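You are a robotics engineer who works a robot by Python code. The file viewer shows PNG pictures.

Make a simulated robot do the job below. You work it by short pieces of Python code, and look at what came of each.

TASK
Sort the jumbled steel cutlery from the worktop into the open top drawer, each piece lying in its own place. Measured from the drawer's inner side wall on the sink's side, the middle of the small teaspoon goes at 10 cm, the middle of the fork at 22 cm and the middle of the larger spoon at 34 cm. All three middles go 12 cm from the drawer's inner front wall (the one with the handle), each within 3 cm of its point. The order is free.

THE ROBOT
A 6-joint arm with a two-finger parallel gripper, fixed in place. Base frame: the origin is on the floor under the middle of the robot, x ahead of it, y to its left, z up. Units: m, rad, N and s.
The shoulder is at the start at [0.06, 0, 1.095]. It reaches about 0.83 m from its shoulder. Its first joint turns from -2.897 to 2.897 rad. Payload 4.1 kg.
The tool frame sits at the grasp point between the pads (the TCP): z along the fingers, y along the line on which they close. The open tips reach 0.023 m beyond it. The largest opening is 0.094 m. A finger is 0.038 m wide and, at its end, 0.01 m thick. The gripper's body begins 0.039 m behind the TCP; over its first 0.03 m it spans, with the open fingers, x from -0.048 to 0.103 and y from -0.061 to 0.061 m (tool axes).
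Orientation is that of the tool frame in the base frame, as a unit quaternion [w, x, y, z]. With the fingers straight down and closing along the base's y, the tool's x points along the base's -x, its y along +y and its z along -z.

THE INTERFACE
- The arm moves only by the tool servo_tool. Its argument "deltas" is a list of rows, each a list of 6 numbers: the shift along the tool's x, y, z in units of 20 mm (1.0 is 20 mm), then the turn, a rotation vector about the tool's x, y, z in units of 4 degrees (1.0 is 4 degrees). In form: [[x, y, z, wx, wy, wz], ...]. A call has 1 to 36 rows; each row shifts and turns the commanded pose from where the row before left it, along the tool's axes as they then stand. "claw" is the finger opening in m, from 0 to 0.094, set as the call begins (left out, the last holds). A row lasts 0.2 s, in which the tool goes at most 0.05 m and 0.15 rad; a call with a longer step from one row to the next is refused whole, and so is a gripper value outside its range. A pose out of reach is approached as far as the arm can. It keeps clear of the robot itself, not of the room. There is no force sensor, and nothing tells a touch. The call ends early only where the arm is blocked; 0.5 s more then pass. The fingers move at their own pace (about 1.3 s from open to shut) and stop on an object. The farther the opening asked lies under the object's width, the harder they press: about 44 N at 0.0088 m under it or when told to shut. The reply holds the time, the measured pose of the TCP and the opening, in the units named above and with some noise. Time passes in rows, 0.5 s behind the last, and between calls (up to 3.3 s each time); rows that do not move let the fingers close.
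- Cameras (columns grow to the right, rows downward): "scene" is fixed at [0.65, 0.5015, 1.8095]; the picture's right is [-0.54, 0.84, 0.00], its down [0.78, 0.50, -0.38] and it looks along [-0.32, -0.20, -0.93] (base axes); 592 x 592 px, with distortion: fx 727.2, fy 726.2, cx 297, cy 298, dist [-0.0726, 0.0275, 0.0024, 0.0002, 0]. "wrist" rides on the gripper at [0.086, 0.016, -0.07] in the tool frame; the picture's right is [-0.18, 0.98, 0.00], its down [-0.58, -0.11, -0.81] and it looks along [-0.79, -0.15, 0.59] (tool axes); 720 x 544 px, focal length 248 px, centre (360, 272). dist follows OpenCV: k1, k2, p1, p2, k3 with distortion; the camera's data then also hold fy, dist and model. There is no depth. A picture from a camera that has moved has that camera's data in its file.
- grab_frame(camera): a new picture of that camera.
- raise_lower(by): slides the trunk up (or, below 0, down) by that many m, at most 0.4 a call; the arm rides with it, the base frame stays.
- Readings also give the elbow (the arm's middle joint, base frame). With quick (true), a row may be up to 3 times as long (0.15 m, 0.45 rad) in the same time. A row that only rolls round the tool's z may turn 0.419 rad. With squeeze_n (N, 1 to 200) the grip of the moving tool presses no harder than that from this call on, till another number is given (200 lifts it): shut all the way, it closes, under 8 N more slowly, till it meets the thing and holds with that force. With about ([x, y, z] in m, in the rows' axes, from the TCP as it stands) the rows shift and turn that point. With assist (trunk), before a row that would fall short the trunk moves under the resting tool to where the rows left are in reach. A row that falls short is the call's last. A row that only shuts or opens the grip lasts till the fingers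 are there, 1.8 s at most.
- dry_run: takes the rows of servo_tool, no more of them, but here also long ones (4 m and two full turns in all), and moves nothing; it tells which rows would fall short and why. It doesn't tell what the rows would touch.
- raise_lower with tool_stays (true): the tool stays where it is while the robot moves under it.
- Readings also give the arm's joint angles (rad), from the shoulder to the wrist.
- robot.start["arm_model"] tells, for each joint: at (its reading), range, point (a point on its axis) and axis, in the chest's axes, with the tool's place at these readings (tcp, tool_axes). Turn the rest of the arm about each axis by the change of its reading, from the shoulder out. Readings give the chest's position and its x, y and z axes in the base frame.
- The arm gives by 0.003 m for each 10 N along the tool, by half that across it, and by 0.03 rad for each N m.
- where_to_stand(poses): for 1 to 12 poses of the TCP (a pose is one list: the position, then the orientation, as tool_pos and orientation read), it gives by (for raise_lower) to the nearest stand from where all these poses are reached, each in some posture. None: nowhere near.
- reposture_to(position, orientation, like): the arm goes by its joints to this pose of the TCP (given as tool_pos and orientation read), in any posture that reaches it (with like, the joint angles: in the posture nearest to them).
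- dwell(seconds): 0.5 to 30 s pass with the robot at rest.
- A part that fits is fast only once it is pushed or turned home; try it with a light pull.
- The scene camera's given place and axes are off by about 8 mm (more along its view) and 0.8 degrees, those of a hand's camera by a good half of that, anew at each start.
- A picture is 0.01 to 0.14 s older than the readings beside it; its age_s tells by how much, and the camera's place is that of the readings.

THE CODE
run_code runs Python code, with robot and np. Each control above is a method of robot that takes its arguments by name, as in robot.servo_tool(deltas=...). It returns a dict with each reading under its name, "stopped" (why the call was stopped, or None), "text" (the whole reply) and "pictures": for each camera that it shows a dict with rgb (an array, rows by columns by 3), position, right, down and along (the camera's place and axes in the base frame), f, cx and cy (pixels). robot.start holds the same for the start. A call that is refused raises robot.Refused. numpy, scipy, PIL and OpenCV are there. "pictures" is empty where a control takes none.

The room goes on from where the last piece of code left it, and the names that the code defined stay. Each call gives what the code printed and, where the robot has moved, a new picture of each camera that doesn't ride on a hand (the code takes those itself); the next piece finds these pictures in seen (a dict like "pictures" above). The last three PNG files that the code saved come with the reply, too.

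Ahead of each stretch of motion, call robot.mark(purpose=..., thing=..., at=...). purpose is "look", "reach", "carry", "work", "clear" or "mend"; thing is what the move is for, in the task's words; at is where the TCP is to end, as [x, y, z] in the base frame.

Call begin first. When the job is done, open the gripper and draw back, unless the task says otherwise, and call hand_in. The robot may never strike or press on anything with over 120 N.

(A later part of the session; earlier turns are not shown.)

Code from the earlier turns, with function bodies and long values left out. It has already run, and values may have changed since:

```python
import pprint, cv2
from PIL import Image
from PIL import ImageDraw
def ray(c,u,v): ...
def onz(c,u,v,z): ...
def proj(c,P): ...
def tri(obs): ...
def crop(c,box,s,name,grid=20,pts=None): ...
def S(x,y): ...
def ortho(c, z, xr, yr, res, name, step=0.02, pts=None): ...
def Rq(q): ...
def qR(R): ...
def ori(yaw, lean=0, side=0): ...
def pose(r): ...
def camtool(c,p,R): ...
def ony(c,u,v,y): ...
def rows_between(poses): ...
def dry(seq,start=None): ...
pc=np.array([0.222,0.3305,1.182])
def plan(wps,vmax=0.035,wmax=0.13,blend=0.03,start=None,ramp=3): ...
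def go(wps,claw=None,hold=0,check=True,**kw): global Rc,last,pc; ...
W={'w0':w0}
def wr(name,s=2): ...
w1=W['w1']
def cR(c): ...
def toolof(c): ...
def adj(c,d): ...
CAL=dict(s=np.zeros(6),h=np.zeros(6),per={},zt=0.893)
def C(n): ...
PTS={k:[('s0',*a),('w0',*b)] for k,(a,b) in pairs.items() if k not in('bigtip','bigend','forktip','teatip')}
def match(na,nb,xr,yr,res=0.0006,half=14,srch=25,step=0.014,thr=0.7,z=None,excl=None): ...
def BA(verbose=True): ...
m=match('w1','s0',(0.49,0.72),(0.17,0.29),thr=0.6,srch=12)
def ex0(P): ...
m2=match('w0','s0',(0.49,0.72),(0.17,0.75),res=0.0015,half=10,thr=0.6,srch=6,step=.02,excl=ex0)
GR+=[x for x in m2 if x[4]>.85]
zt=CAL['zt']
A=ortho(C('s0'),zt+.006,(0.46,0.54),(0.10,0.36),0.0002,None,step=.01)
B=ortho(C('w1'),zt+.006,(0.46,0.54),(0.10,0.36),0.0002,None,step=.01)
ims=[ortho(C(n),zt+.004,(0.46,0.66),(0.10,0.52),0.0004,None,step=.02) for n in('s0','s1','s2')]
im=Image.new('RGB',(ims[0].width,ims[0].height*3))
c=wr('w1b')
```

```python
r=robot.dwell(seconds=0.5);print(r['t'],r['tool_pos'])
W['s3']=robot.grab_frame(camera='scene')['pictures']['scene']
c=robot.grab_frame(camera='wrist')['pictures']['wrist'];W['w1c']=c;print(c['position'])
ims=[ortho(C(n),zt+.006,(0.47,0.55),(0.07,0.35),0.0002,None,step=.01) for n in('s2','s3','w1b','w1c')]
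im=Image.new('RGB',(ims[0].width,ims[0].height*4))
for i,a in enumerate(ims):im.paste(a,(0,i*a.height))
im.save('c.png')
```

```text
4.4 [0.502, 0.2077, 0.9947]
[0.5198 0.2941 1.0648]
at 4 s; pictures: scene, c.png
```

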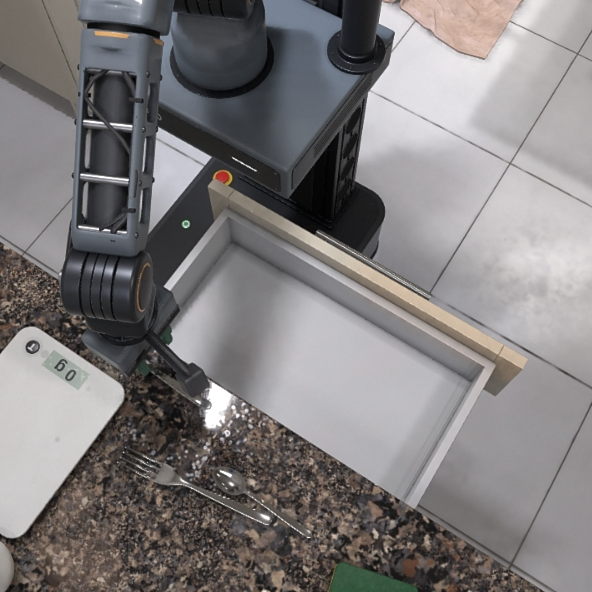

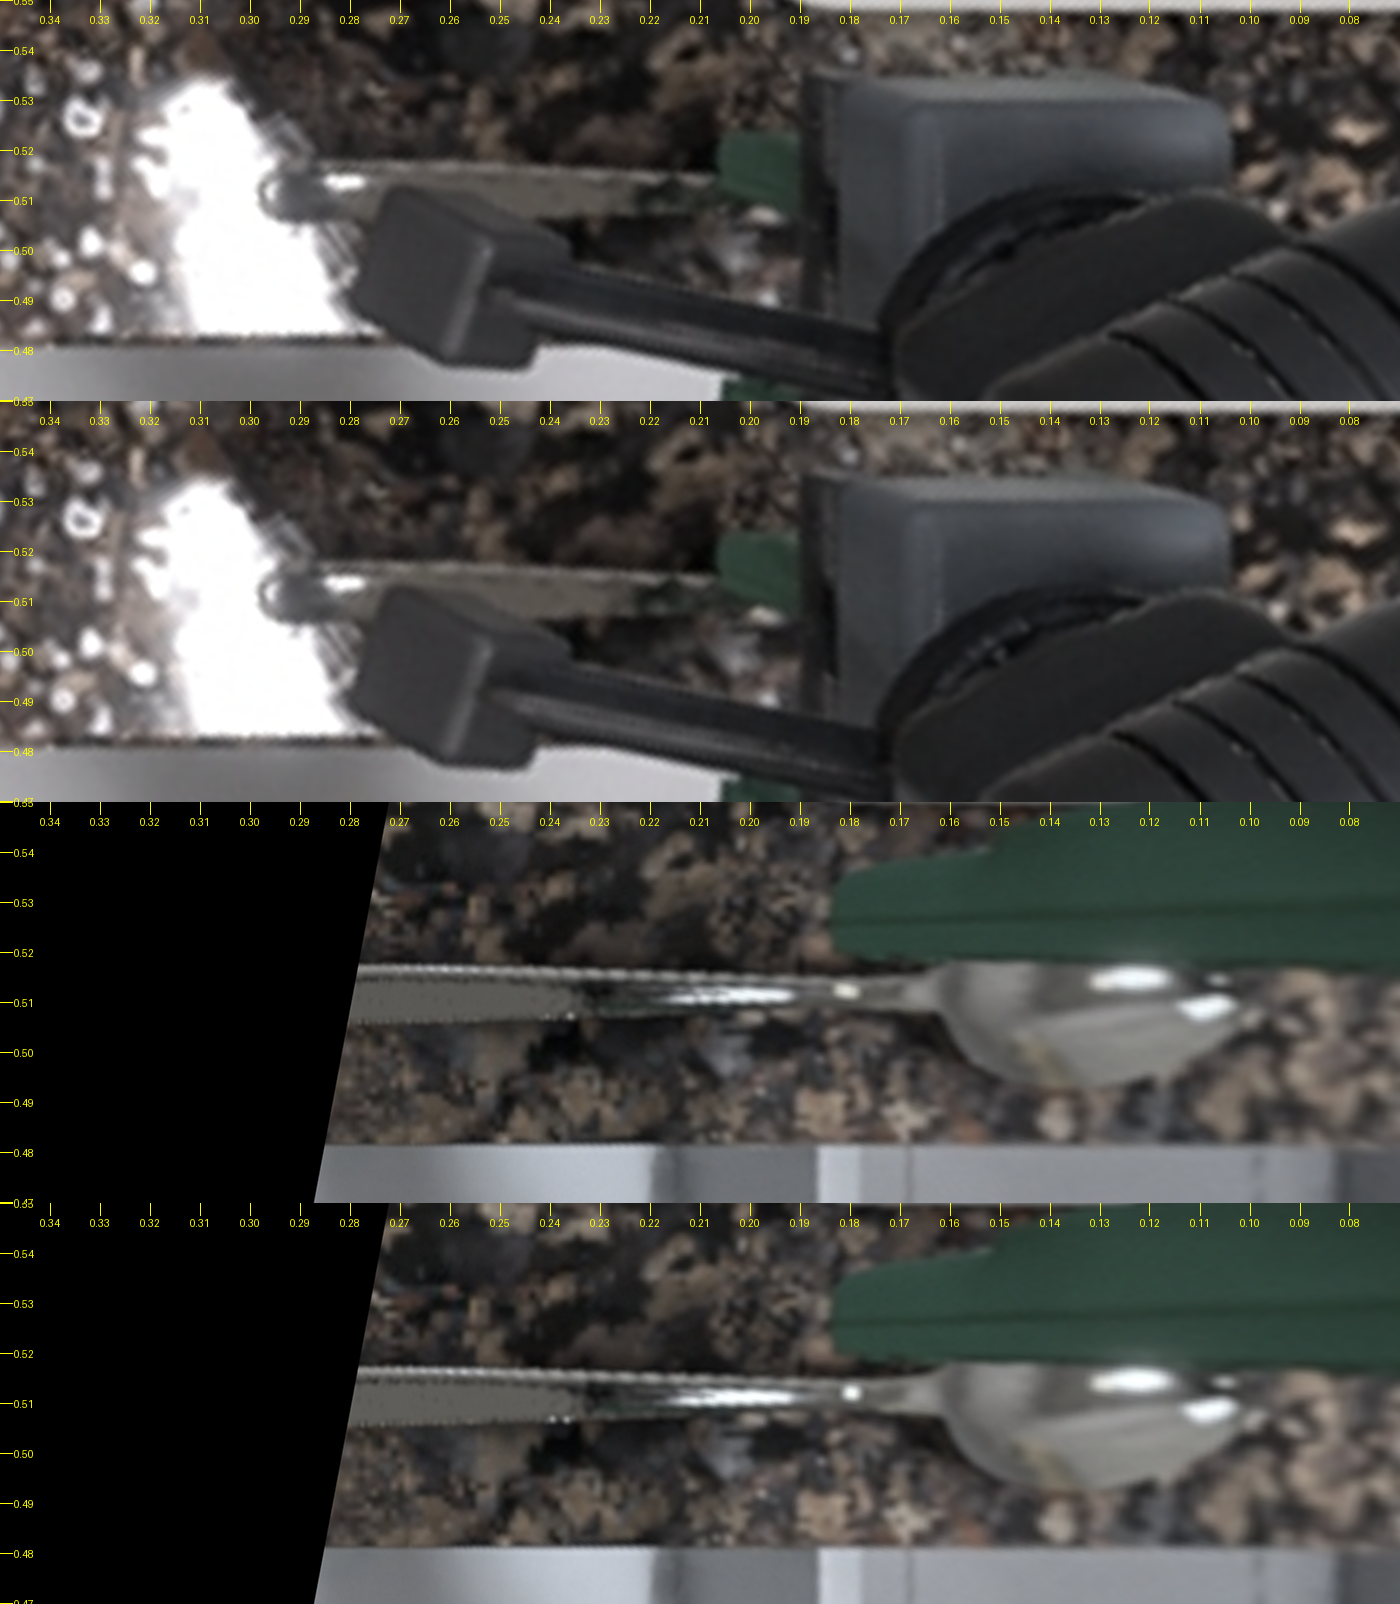

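```python
robot.mark(purpose='reach',thing='larger spoon',at=[0.5115,0.198,0.933])
go([([0.5115,0.198,0.955],ori(-90))],claw=0.025,vmax=0.02,ramp=2)
c=wr('w2');print(toolof(c)[0])
def ex1(P):
    x,y=P[:2]
    return (y<.21 and x>.535) or (.497<x<.526) or (.59<x<.64 and y>.23) or x<.485
m3=match('w2','w1c',(0.478,0.68),(0.16,0.28),res=0.0004,half=12,thr=0.85,srch=10,step=.009,excl=ex1)
for x in m3:print(x[2].round(3),(x[3]*1000).round(1),round(x[4],2))
```

```text
rows 4 stopped None t 5.5 pos [0.5098 0.1977 0.955 ] err [-0.0017 -0.0003  0.    ] rot err deg [ 0.32  0.   -0.16] w 0.0247 q [-0.414, 0.634, 0.0, 1.651, 0.003, 0.862, 1.979] chest [-0.0006, -0.0001, 1.0948]
[0.51020545 0.19736507 0.95436486]
[0.658 0.214 0.908] [1.4 0.4 0. ] 0.99
[0.649 0.222 0.908] [1.4 0.5 0. ] 1.0
[0.649 0.214 0.908] [1.4 0.3 0. ] 0.97
[0.64  0.231 0.908] [1.4 0.5 0. ] 0.99
[0.64  0.222 0.908] [1.4 0.6 0. ] 0.99
[0.64  0.214 0.908] [1.3 0.5 0. ] 0.98
[0.631 0.222 0.908] [1.4 0.6 0. ] 0.98
[0.631 0.214 0.908] [1.3 0.6 0. ] 0.97
[0.622 0.222 0.908] [1.3 0.6 0. ] 0.99
[0.622 0.214 0.908] [1.3 0.7 0. ] 0.96
[0.614 0.222 0.908] [1.2 0.6 0. ] 1.0
[0.614 0.214 0.908] [1.2 0.8 0. ] 0.95
[0.605 0.222 0.908] [1.3 0.6 0. ] 0.99
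[0.605 0.214 0.908] [1.5 0.7 0. ] 0.95
[0.596 0.222 0.908] [1.2 0.7 0. ] 0.98
[0.596 0.214 0.908] [1.2 0.6 0. ] 0.95
[0.587 0.249 0.908] [1.2 0.7 0. ] 0.98
[0.587 0.222 0.908] [1.1 0.7 0. ] 0.99
[0.587 0.214 0.908] [1.1 0.7 0. ] 0.97
[0.578 0.249 0.908] [1.3 0.7 0. ] 0.98
[0.578 0.24  0.908] [1.2 0.8 0. ] 0.95
[0.578 0.231 0.908] [1.1 0.8 0. ] 0.95
[0.578 0.214 0.908] [1.  0.7 0. ] 0.95
[0.57  0.249 0.908] [1.2 0.9 0. ] 0.96
[0.57  0.24  0.908] [1.2 0.8 0. ] 0.98
[0.57  0.231 0.908] [1.4 0.8 0. ] 0.99
[0.57  0.222 0.908] [1.1 0.6 0. ] 0.99
[0.561 0.258 0.908] [1.1 0.9 0. ] 0.99
[0.561 0.249 0.908] [1.1 0.9 0. ] 1.0
[0.561 0.24  0.908] [1.1 0.8 0. ] 0.99
[0.561 0.231 0.908] [1.1 0.8 0. ] 1.0
[0.561 0.222 0.908] [1.  0.8 0. ] 1.0
[0.561 0.214 0.908] [0.9 0.6 0. ] 0.96
[0.552 0.258 0.908] [1.1 0.9 0. ] 1.0
[0.552 0.249 0.908] [1. 1. 0.] 1.0
[0.552 0.24  0.908] [1.1 0.8 0. ] 1.0
[0.552 0.231 0.908] [1.1 0.9 0. ] 1.0
[0.552 0.222 0.908] [1.  0.8 0. ] 0.99
[0.552 0.214 0.908] [0.9 0.7 0. ] 0.98
[0.543 0.249 0.908] [1.  0.9 0. ] 0.99
[0.543 0.24  0.908] [1.  0.9 0. ] 0.99
[0.543 0.231 0.908] [0.9 0.9 0. ] 1.0
[0.543 0.222 0.908] [0.9 0.8 0. ] 0.99
[0.543 0.214 0.908] [0.9 0.8 0. ] 1.0
[0.534 0.258 0.908] [0.9 0.9 0. ] 0.95
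[0.534 0.249 0.908] [0.7 1.  0. ] 0.96
[0.534 0.24  0.908] [0.9 0.9 0. ] 0.98
[0.534 0.231 0.908] [0.9 1.1 0. ] 0.99
[0.534 0.222 0.908] [1.  0.7 0. ] 0.99
[0.534 0.214 0.908] [0.8 0.8 0. ] 0.99
[0.534 0.205 0.908] [0.8 0.6 0. ] 0.98
[0.49  0.266 0.908] [0.8 1.1 0. ] 0.99
[0.49  0.258 0.908] [0.8 1.2 0. ] 0.98
[0.49  0.249 0.908] [0.7 1.  0. ] 0.99
[0.49  0.24  0.908] [0.7 1.  0. ] 0.98
[0.49  0.231 0.908] [0.7 1.  0. ] 0.99
[0.49  0.222 0.908] [0.7 1.  0. ] 0.99
[0.49  0.214 0.908] [0.5 0.9 0. ] 0.98
[0.49  0.205 0.908] [0.5 0.8 0. ] 0.92
at 6 s; pictures: scene, w2.png
```

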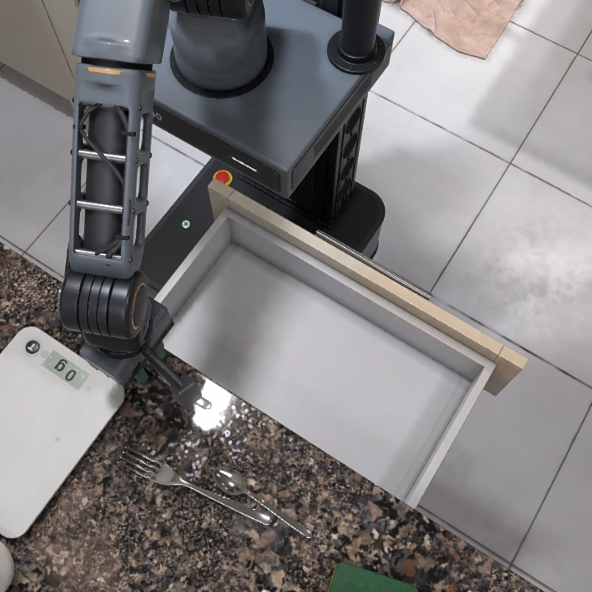

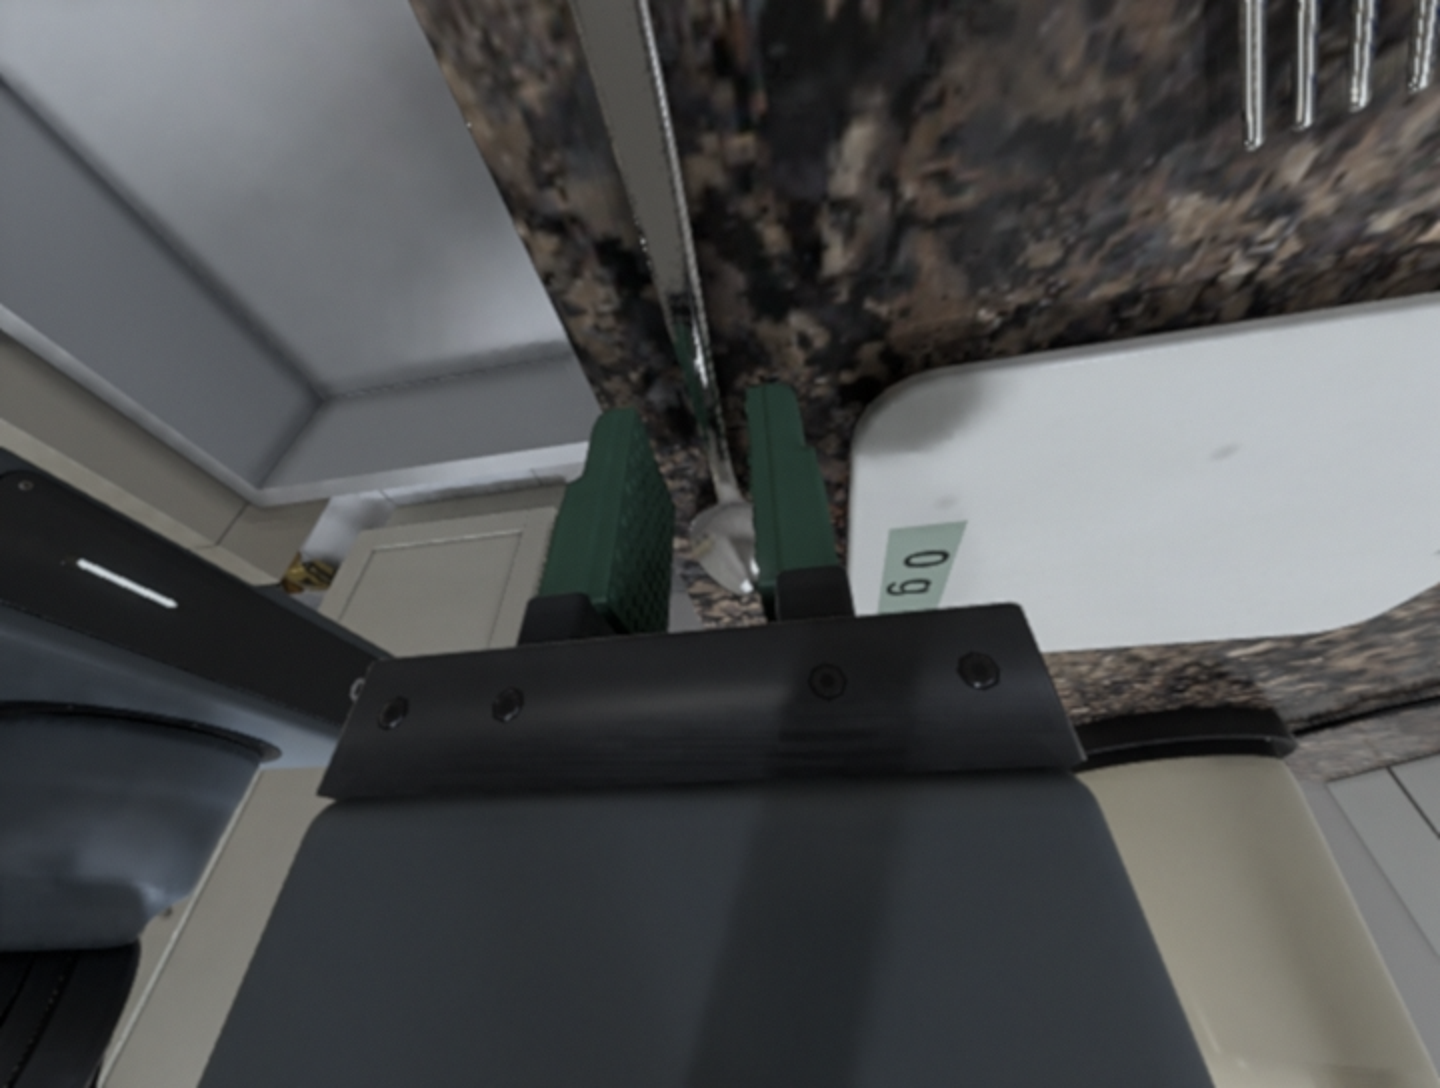

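```python
W['w2']=robot.grab_frame(camera='wrist')['pictures']['wrist'];print(toolof(W['w2'])[0])
m3=match('w2','w1c',(0.478,0.68),(0.16,0.28),res=0.0004,half=12,thr=0.95,srch=10,step=.012,excl=ex1)
m4=match('w1c','s0',(0.49,0.72),(0.17,0.29),thr=0.88,srch=8,excl=ex1)
m5=match('w1c','w1',(0.478,0.68),(0.16,0.28),res=0.0004,half=12,thr=0.95,srch=10,step=.02,excl=ex1)
print(len(m3),len(m4),len(m5))
GR+=m3+m4+m5
BA();zt=CAL['zt'];print(CAL['per'])
def onx(c,u,v,x):
    o,d=ray(c,u,v); return o+d*(x-o[0])/d[0]
for uv in [(288,254),(300,251.5),(314,253),(320,252),(330,250),(340,247.3),(350,244.6),(360,242),(370,239.8),(377,238.7)]:
    print(uv,(onx(C('w0'),*uv,0.4935)-[0,0,zt]).round(4))
ims=[ortho(C(n),zt+.009,(0.48,0.55),(0.09,0.29),0.00015,None,step=.01) for n in('w1c','w2')]
im=Image.new('RGB',(ims[0].width,ims[0].height*2))
for i,a in enumerate(ims):im.paste(a,(0,i*a.height))
im.save('c.png')
```

```text
[0.51020545 0.19736507 0.95436486]
33 15 14
scene [ 0.0036 -0.0035  0.017   0.0063  0.008  -0.0042] 
hand [ 0.0034 -0.0005 -0.0003 -0.0015  0.0018  0.0056] [0.0003 0.0005 0.001  0.0018 0.0024 0.0024] 
zt,fing [9.082e-01 1.760e-02 2.300e-02 4.000e-04] [0.001  0.0003 0.0005 0.0003] cam in tool [ 0.0861  0.0195 -0.0698]
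prior 15 rms 0.82 
per 24 rms 0.61 
front_R_outer 4 rms 0.14 [0.221  0.093  0.8735]
front_R_inner 6 rms 0.25 [0.2373 0.093  0.8743]
front_L_inner 4 rms 0.01 [0.2376 0.6068 0.8741]
seam_R_outer 4 rms 0.07 [0.2208 0.1291 0.8741]
seam_R_inner 6 rms 0.26 [0.237  0.1293 0.8743]
seam_L_inner 4 rms 0.18 [0.2374 0.5709 0.8741]
box_R_in 6 rms 0.24 [0.2503 0.1362 0.8438]
box_L_in 4 rms 0.50 [0.2508 0.5635 0.8441]
disp1 6 rms 0.26 [0.5603 0.0934 0.9274]
disp2 6 rms 0.71 [0.5603 0.151  0.9269]
disp3 6 rms 0.60 [0.5839 0.1518 0.9272]
disp4 6 rms 0.33 [0.5842 0.0918 0.9265]
spot 6 rms 0.49 [0.646  0.1683 0.9258]
fing 14 rms 0.93 
gw1s0 38 rms 0.25 
gw0s0 38 rms 0.38 
gw2w1c 66 rms 0.24 
gw1cs0 30 rms 0.13 
gw1cw1 28 rms 0.09 
{'w0': array([ 1.18571004e-04, -1.24089506e-04, -2.18626373e-05,  3.29735097e-04,
        6.21676523e-04, -1.84076128e-05]), 'w1': array([-0.00016448,  0.00019205,  0.00025218, -0.00065322, -0.0003656 ,
       -0.00037795]), 'w1c': array([-0.00010295,  0.00010598,  0.00031872, -0.00043164,  0.00034798,
       -0.00053498]), 'w2': array([ 4.99464035e-04, -1.45271808e-04, -7.97690133e-04,  4.86979057e-04,
       -1.64673618e-05,  1.09999339e-03])}
(288, 254) [0.4935 0.1324 0.0102]
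(300, 251.5) [0.4935 0.1582 0.0076]
(314, 253) [0.4935 0.1893 0.0168]
(320, 252) [0.4935 0.2018 0.0162]
(330, 250) [0.4935 0.2225 0.0144]
(340, 247.3) [0.4935 0.243  0.0107]
(350, 244.6) [0.4935 0.2634 0.007 ]
(360, 242) [0.4935 0.2837 0.0035]
(370, 239.8) [0.4935 0.3039 0.0012]
(377, 238.7) [0.4935 0.3179 0.0008]
at 6 s; pictures: c.png
```

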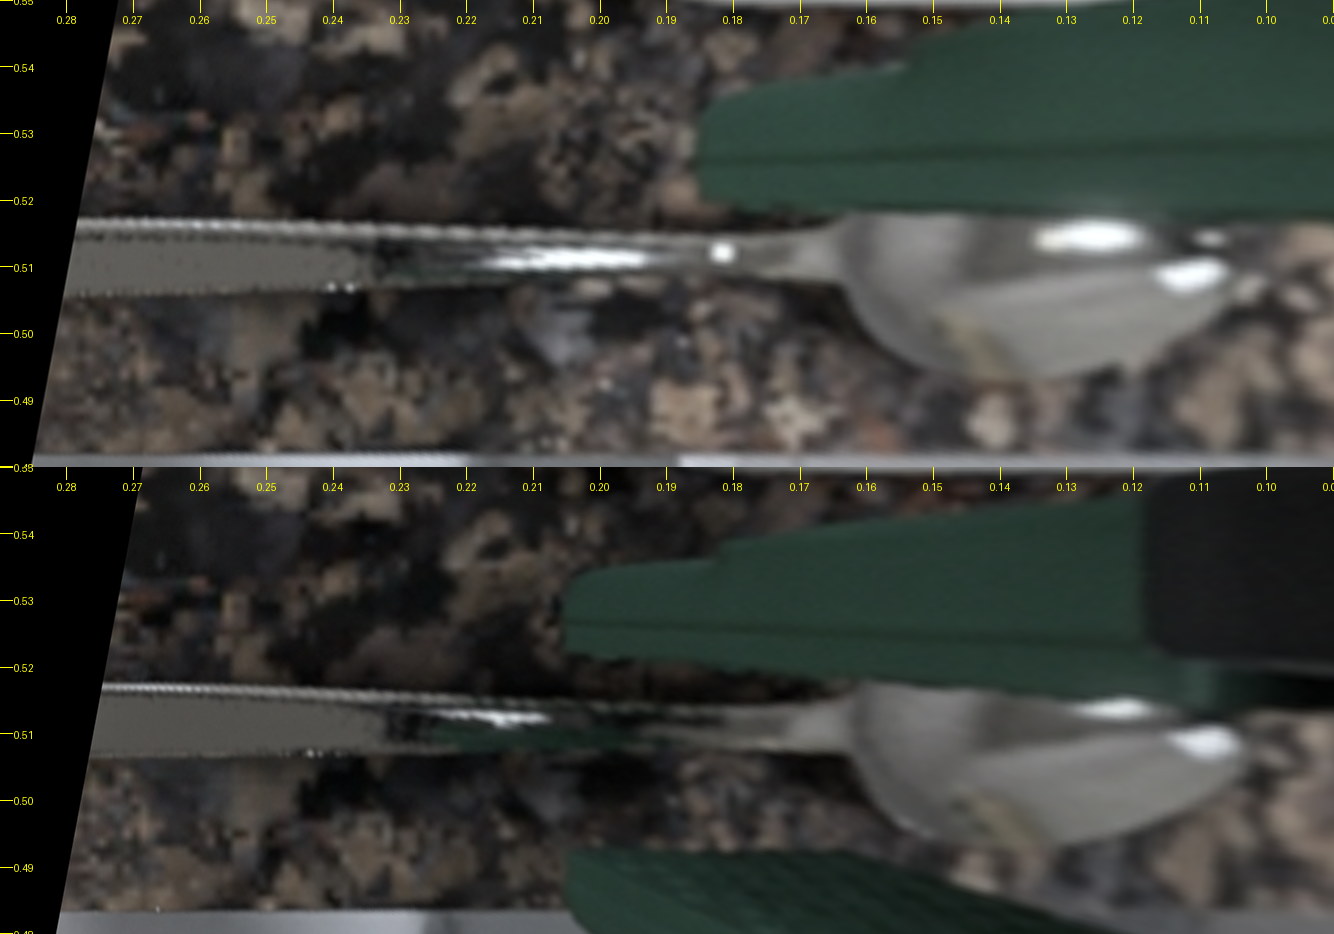

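```python
pc=pc+np.array([-0.0012,-0.0002,-0.0003])
go([([0.5113,0.198,0.934],ori(-90))],vmax=0.01,ramp=2)
def grip(wd,**kw):
    global last
    last=robot.servo_tool(deltas=[[0]*6],claw=wd,**kw);print('grip t',last['t'],'w',last['width'],last['tool_pos'],last['stopped'])
grip(0.0)
c=wr('w3');print(toolof(c)[0])
```

```text
rows 4 stopped None t 6.6 pos [0.5111 0.1989 0.9348] err [-0.0002  0.0009  0.0008] rot err deg [ 0.32  0.   -0.16] w 0.0247 q [-0.412, 0.675, 0.0, 1.649, 0.003, 0.82, 1.979] chest [-0.0006, -0.0001, 1.0948]
grip t 7.4 w 0.0062 [0.5108, 0.1991, 0.9347] None
[0.51266644 0.19826557 0.93437329]
at 7 s; pictures: scene, w3.png
```

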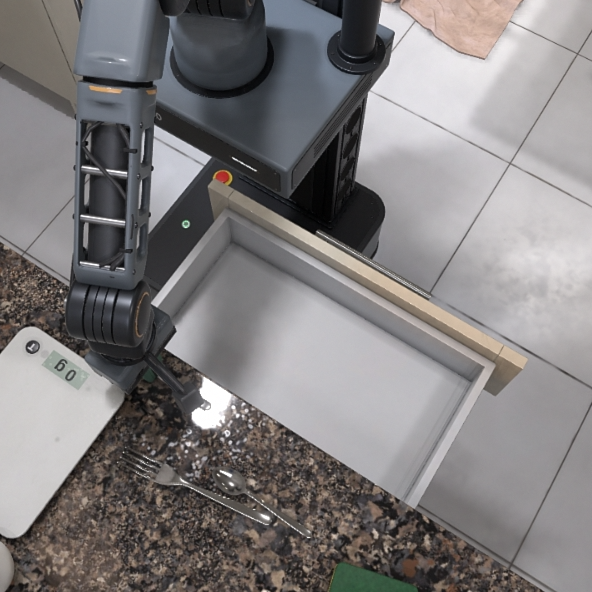

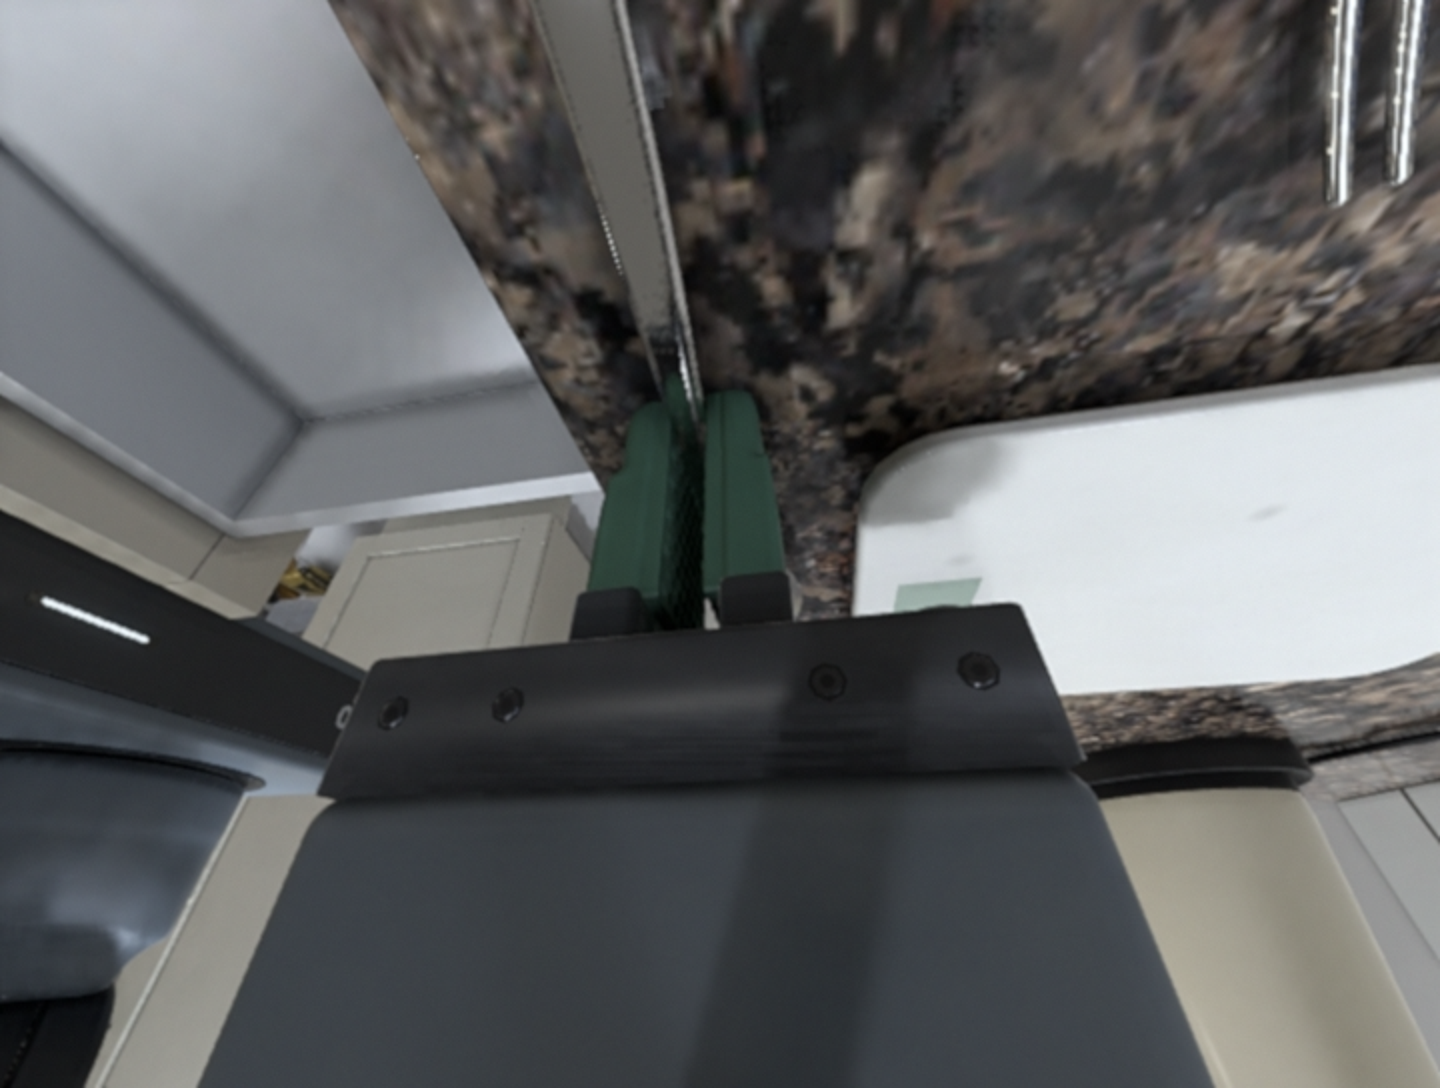

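```python
def overlay(n,name,zs=(0.76,0.77,0.78),s=2,box=None):
    c=C(n);im=Image.fromarray(c['rgb']).resize((c['rgb'].shape[1]*s,c['rgb'].shape[0]*s),Image.BICUBIC);d=ImageDraw.Draw(im)
    for z,col in zip(list(zs)+[0.844],['red','lime','blue','yellow']):
        P=[[x,.1362,z] for x in np.arange(.2505,.48,.01)]+[[x,.5635,z] for x in np.arange(.2505,.48,.01)]+[[.2505,y,z] for y in np.arange(.1362,.5635,.01)]
        P=np.array(P);P=P[(P-c['position'])@c['along']>.02]
        for u,v in proj(c,P):
            X,Y=(u+.5)*s,(v+.5)*s;d.ellipse([X-1,Y-1,X+1,Y+1],fill=col)
    if box: im=im.crop([b*s for b in box])
    im.save(name)
overlay('w1c','a.png',s=4,box=(0,0,360,270));overlay('s0','b.png',s=4,box=(130,190,510,500));overlay('w0','c.png',s=4,box=(200,20,580,240))
```

```text
at 7 s; pictures: a.png, b.png, c.png
```

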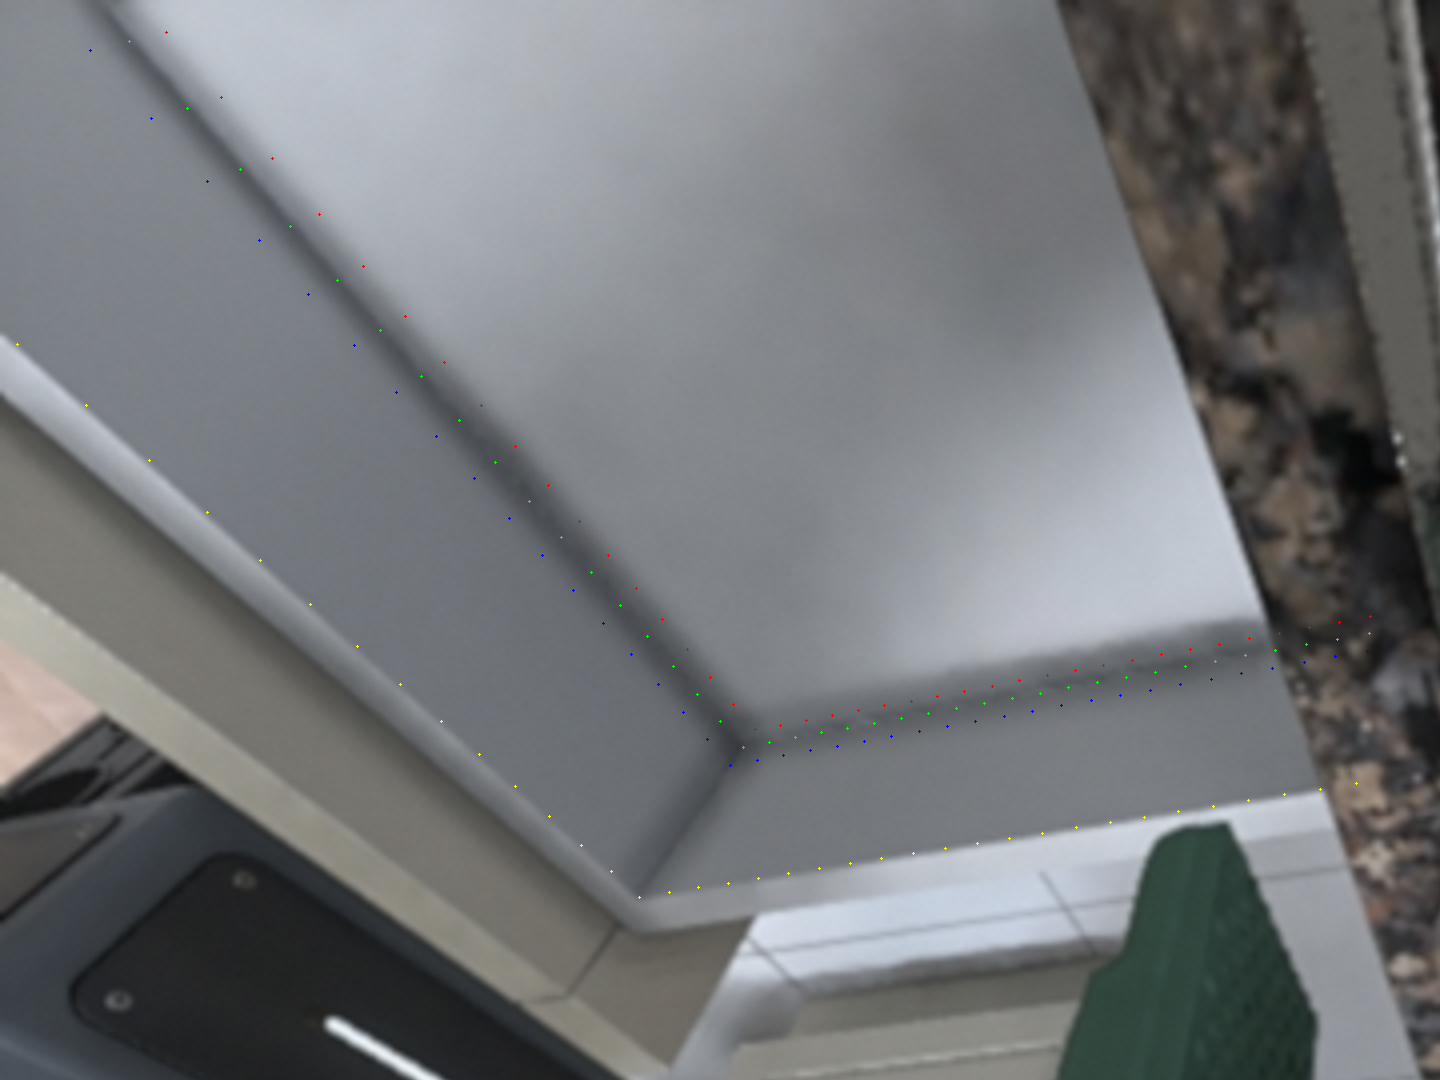

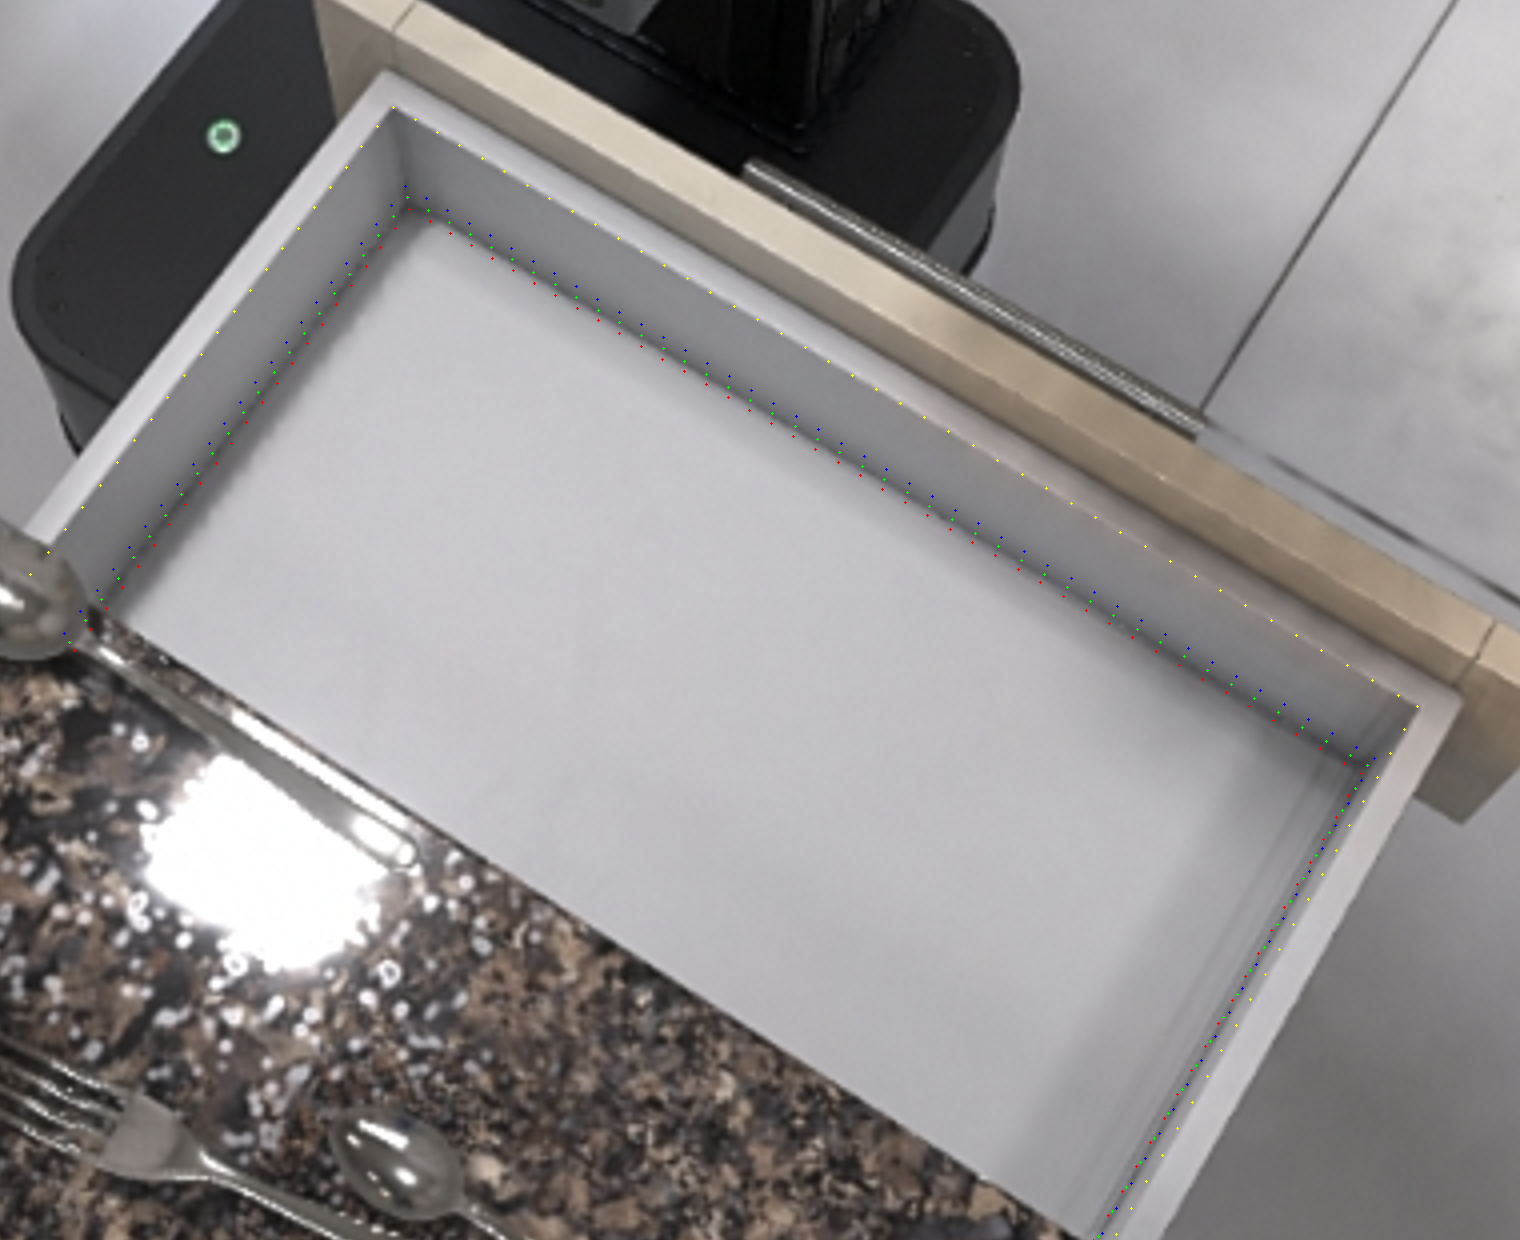

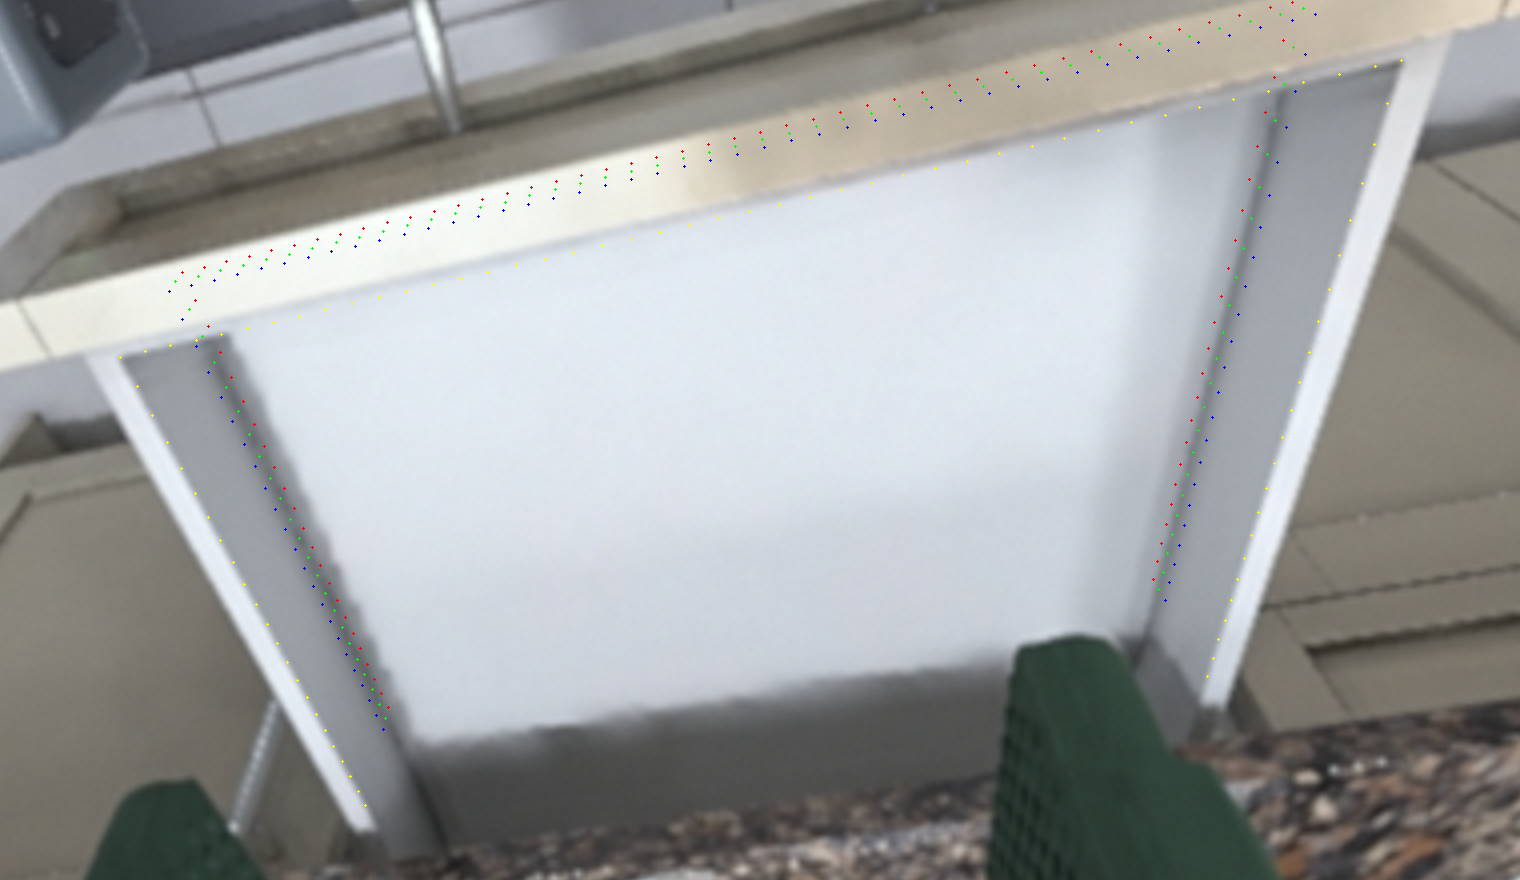

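```python
ZF=0.768
robot.mark(purpose='carry',thing='larger spoon',at=[0.373,0.2235,0.795])
go([([0.509,0.198,0.975],ori(-90)),([0.371,0.2235,0.975],ori(0)),([0.371,0.2235,0.94],ori(0))],vmax=0.025,wmax=0.125,blend=0.025)
c=wr('w4');print(toolof(c)[0])
W['s4']=robot.grab_frame(camera='scene')['pictures']['scene']
crop(W['s4'],(110,130,330,400),5,'a.png')
```

```text
rows 18 stopped None t 11.4 pos [0.3699 0.2227 0.9407] err [-0.0011 -0.0008  0.0007] rot err deg [ 0.    0.   -0.11] w 0.006 q [-0.623, 0.4, 0.0, 2.112, 0.002, 0.63, 0.62] chest [-0.0006, 0.0, 1.0948]
[0.37119219 0.22334421 0.94108023]
at 11 s; pictures: scene, w4.png, a.png
```

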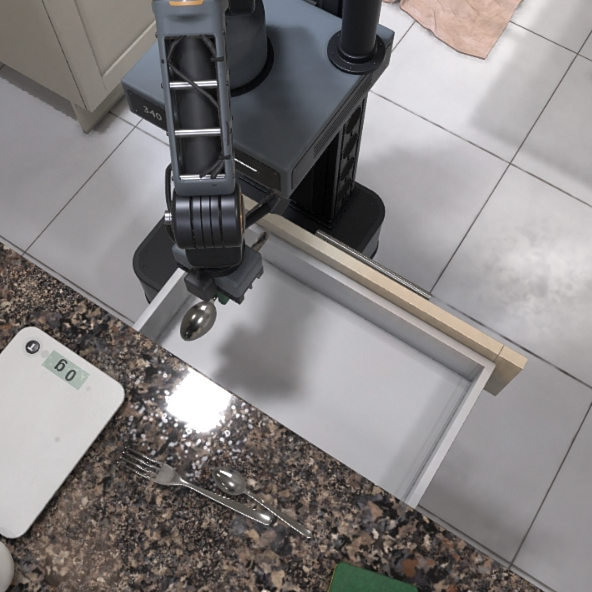

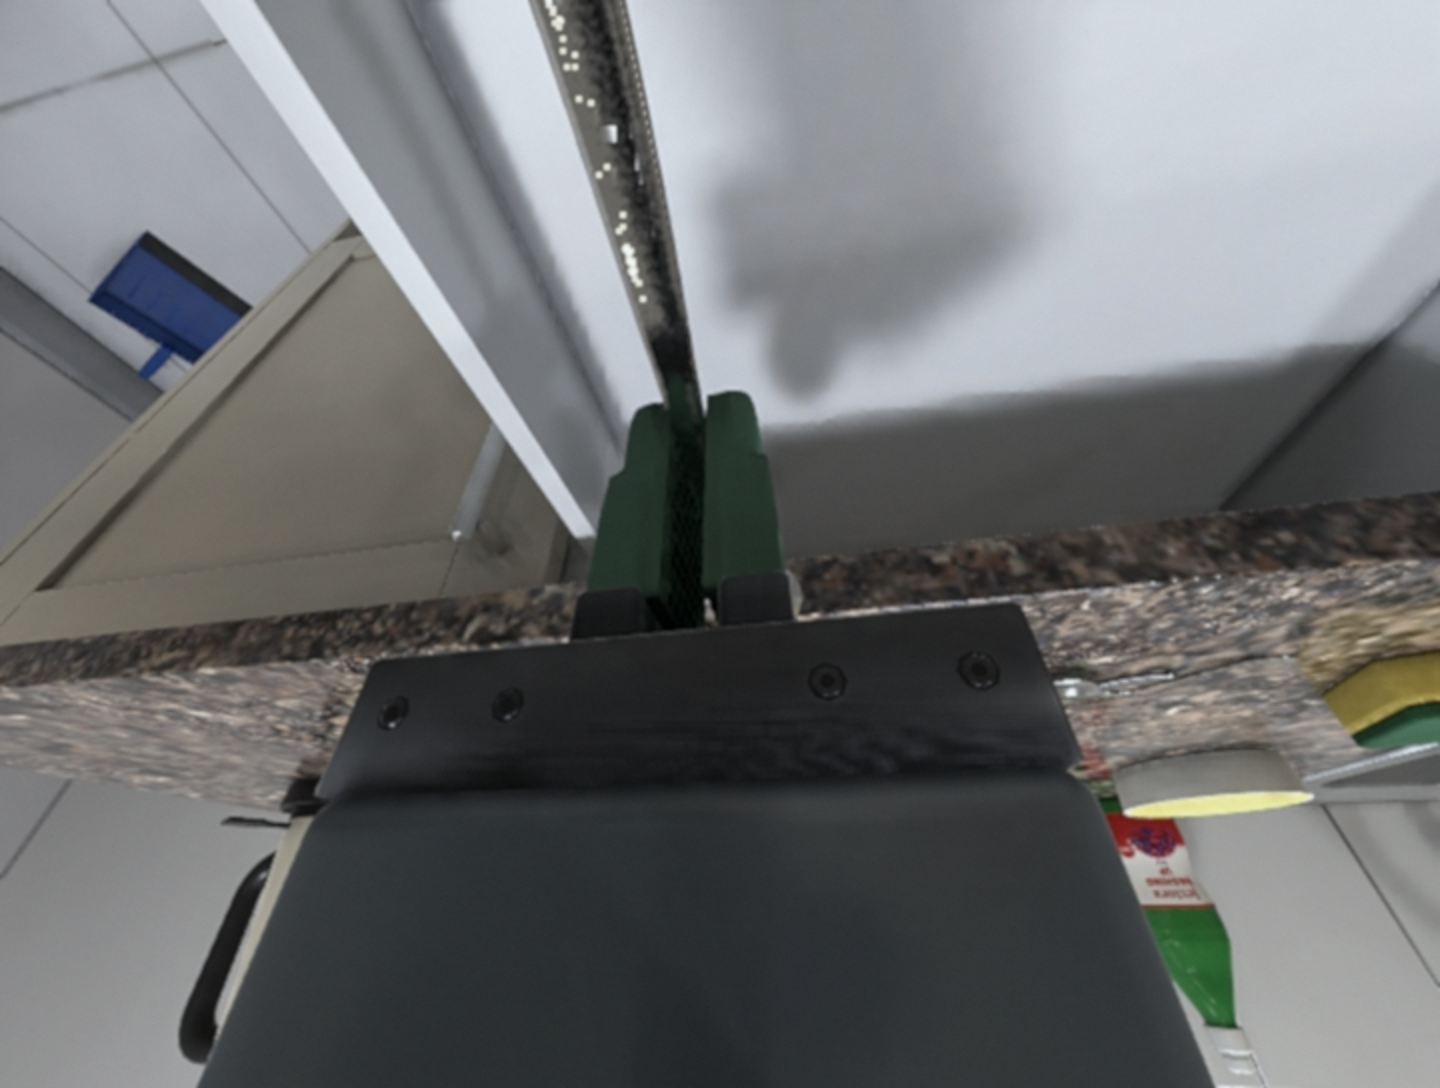

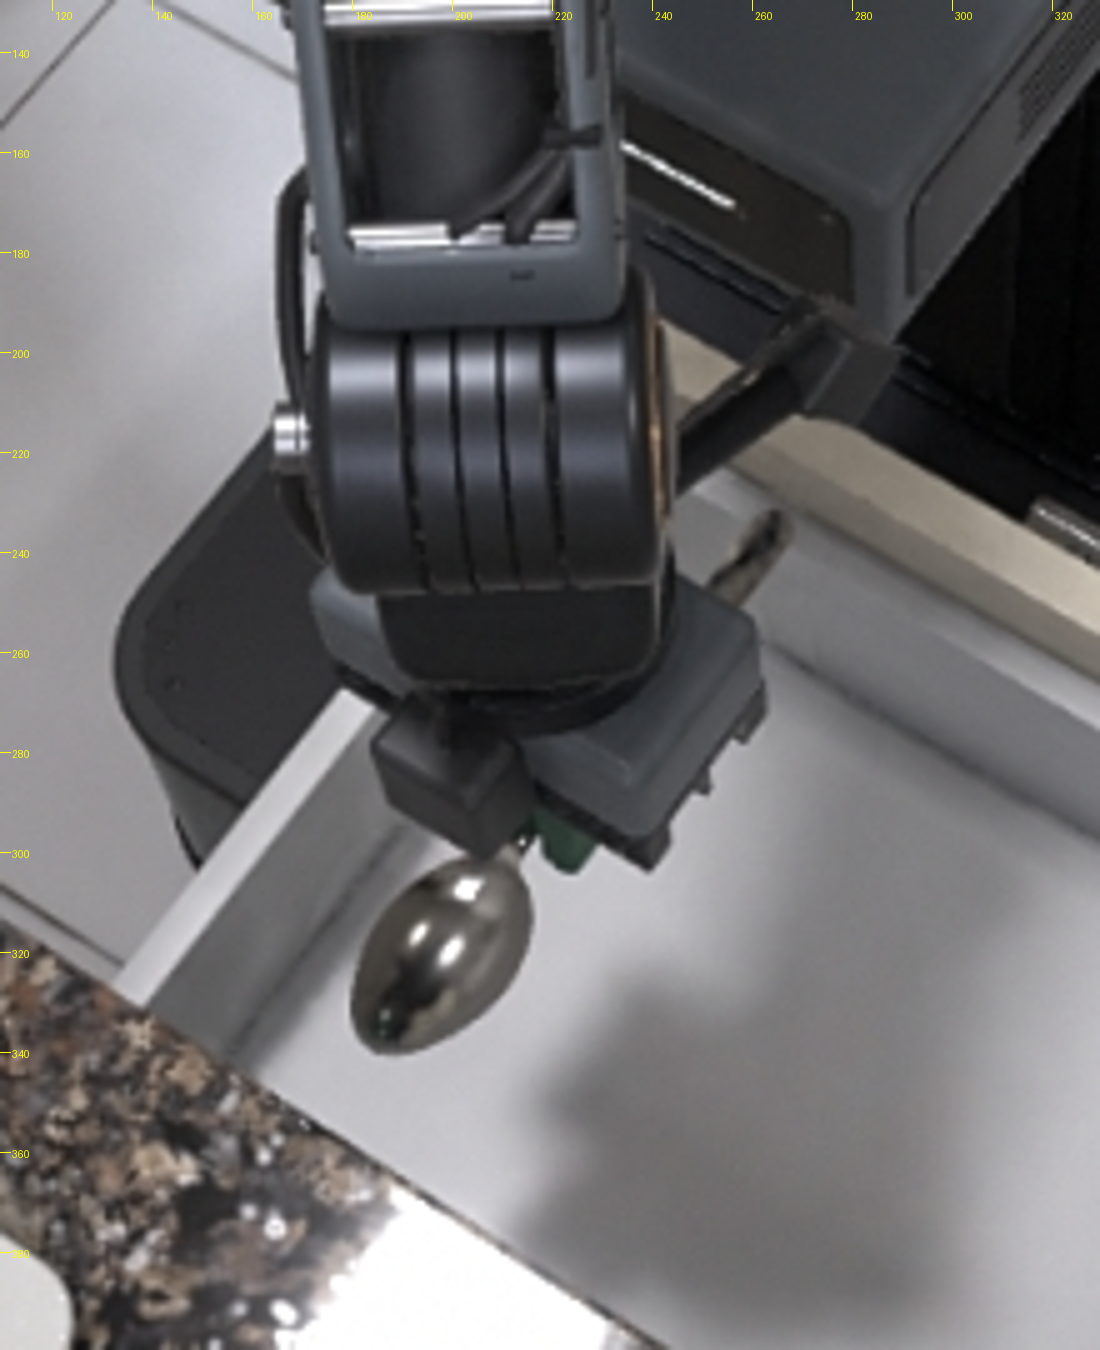

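```python
print('tip',onz(C('s4'),183.5,339,0.926),'end',onz(C('s4'),266,232,0.917))
print('cam corners',[onz(C('s4'),*uv,1.025).round(3) for uv in [(271,189),(290,199),(281,214),(266,211)]])
def darkest(n,fn,zs=np.arange(.755,.785,.0005)):
    c=C(n);g=cv2.GaussianBlur(cv2.cvtColor(c['rgb'],cv2.COLOR_RGB2GRAY).astype(np.float32),(0,0),.7)
    v=[]
    for z in zs:
        uv=proj(c,np.array(fn(z))).astype(np.float32);v.append(cv2.remap(g,uv[None,:,0],uv[None,:,1],cv2.INTER_LINEAR).mean())
    return round(zs[int(np.argmin(v))],4)
print(darkest('w4',lambda z:[[x,.5635,z] for x in np.arange(.44,.6,.002)]))
print(darkest('w4',lambda z:[[x,.1362,z] for x in np.arange(.32,.48,.002)]))
print(darkest('w2',lambda z:[[.2505,y,z] for y in np.arange(.15,.24,.002)]),darkest('w3',lambda z:[[.2505,y,z] for y in np.arange(.15,.22,.002)]),darkest('w1c',lambda z:[[.2505,y,z] for y in np.arange(.15,.27,.002)]))
print(darkest('s0',lambda z:[[.2507,y,z] for y in np.arange(.2,.55,.002)]),darkest('w0',lambda z:[[x,.5635,z] for x in np.arange(.3,.46,.002)]))
overlay('w4','a.png',s=2)
```

```text
tip [0.45928931 0.22152092 0.926     ] end [0.27209361 0.22162327 0.917     ]
cam corners [array([0.265, 0.228, 1.025]), array([0.264, 0.255, 1.025]), array([0.287, 0.257, 1.025]), array([0.294, 0.24 , 1.025])]
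0.771
0.766
0.769 0.7695 0.7705
0.771 0.7715
at 11 s; pictures: a.png
```

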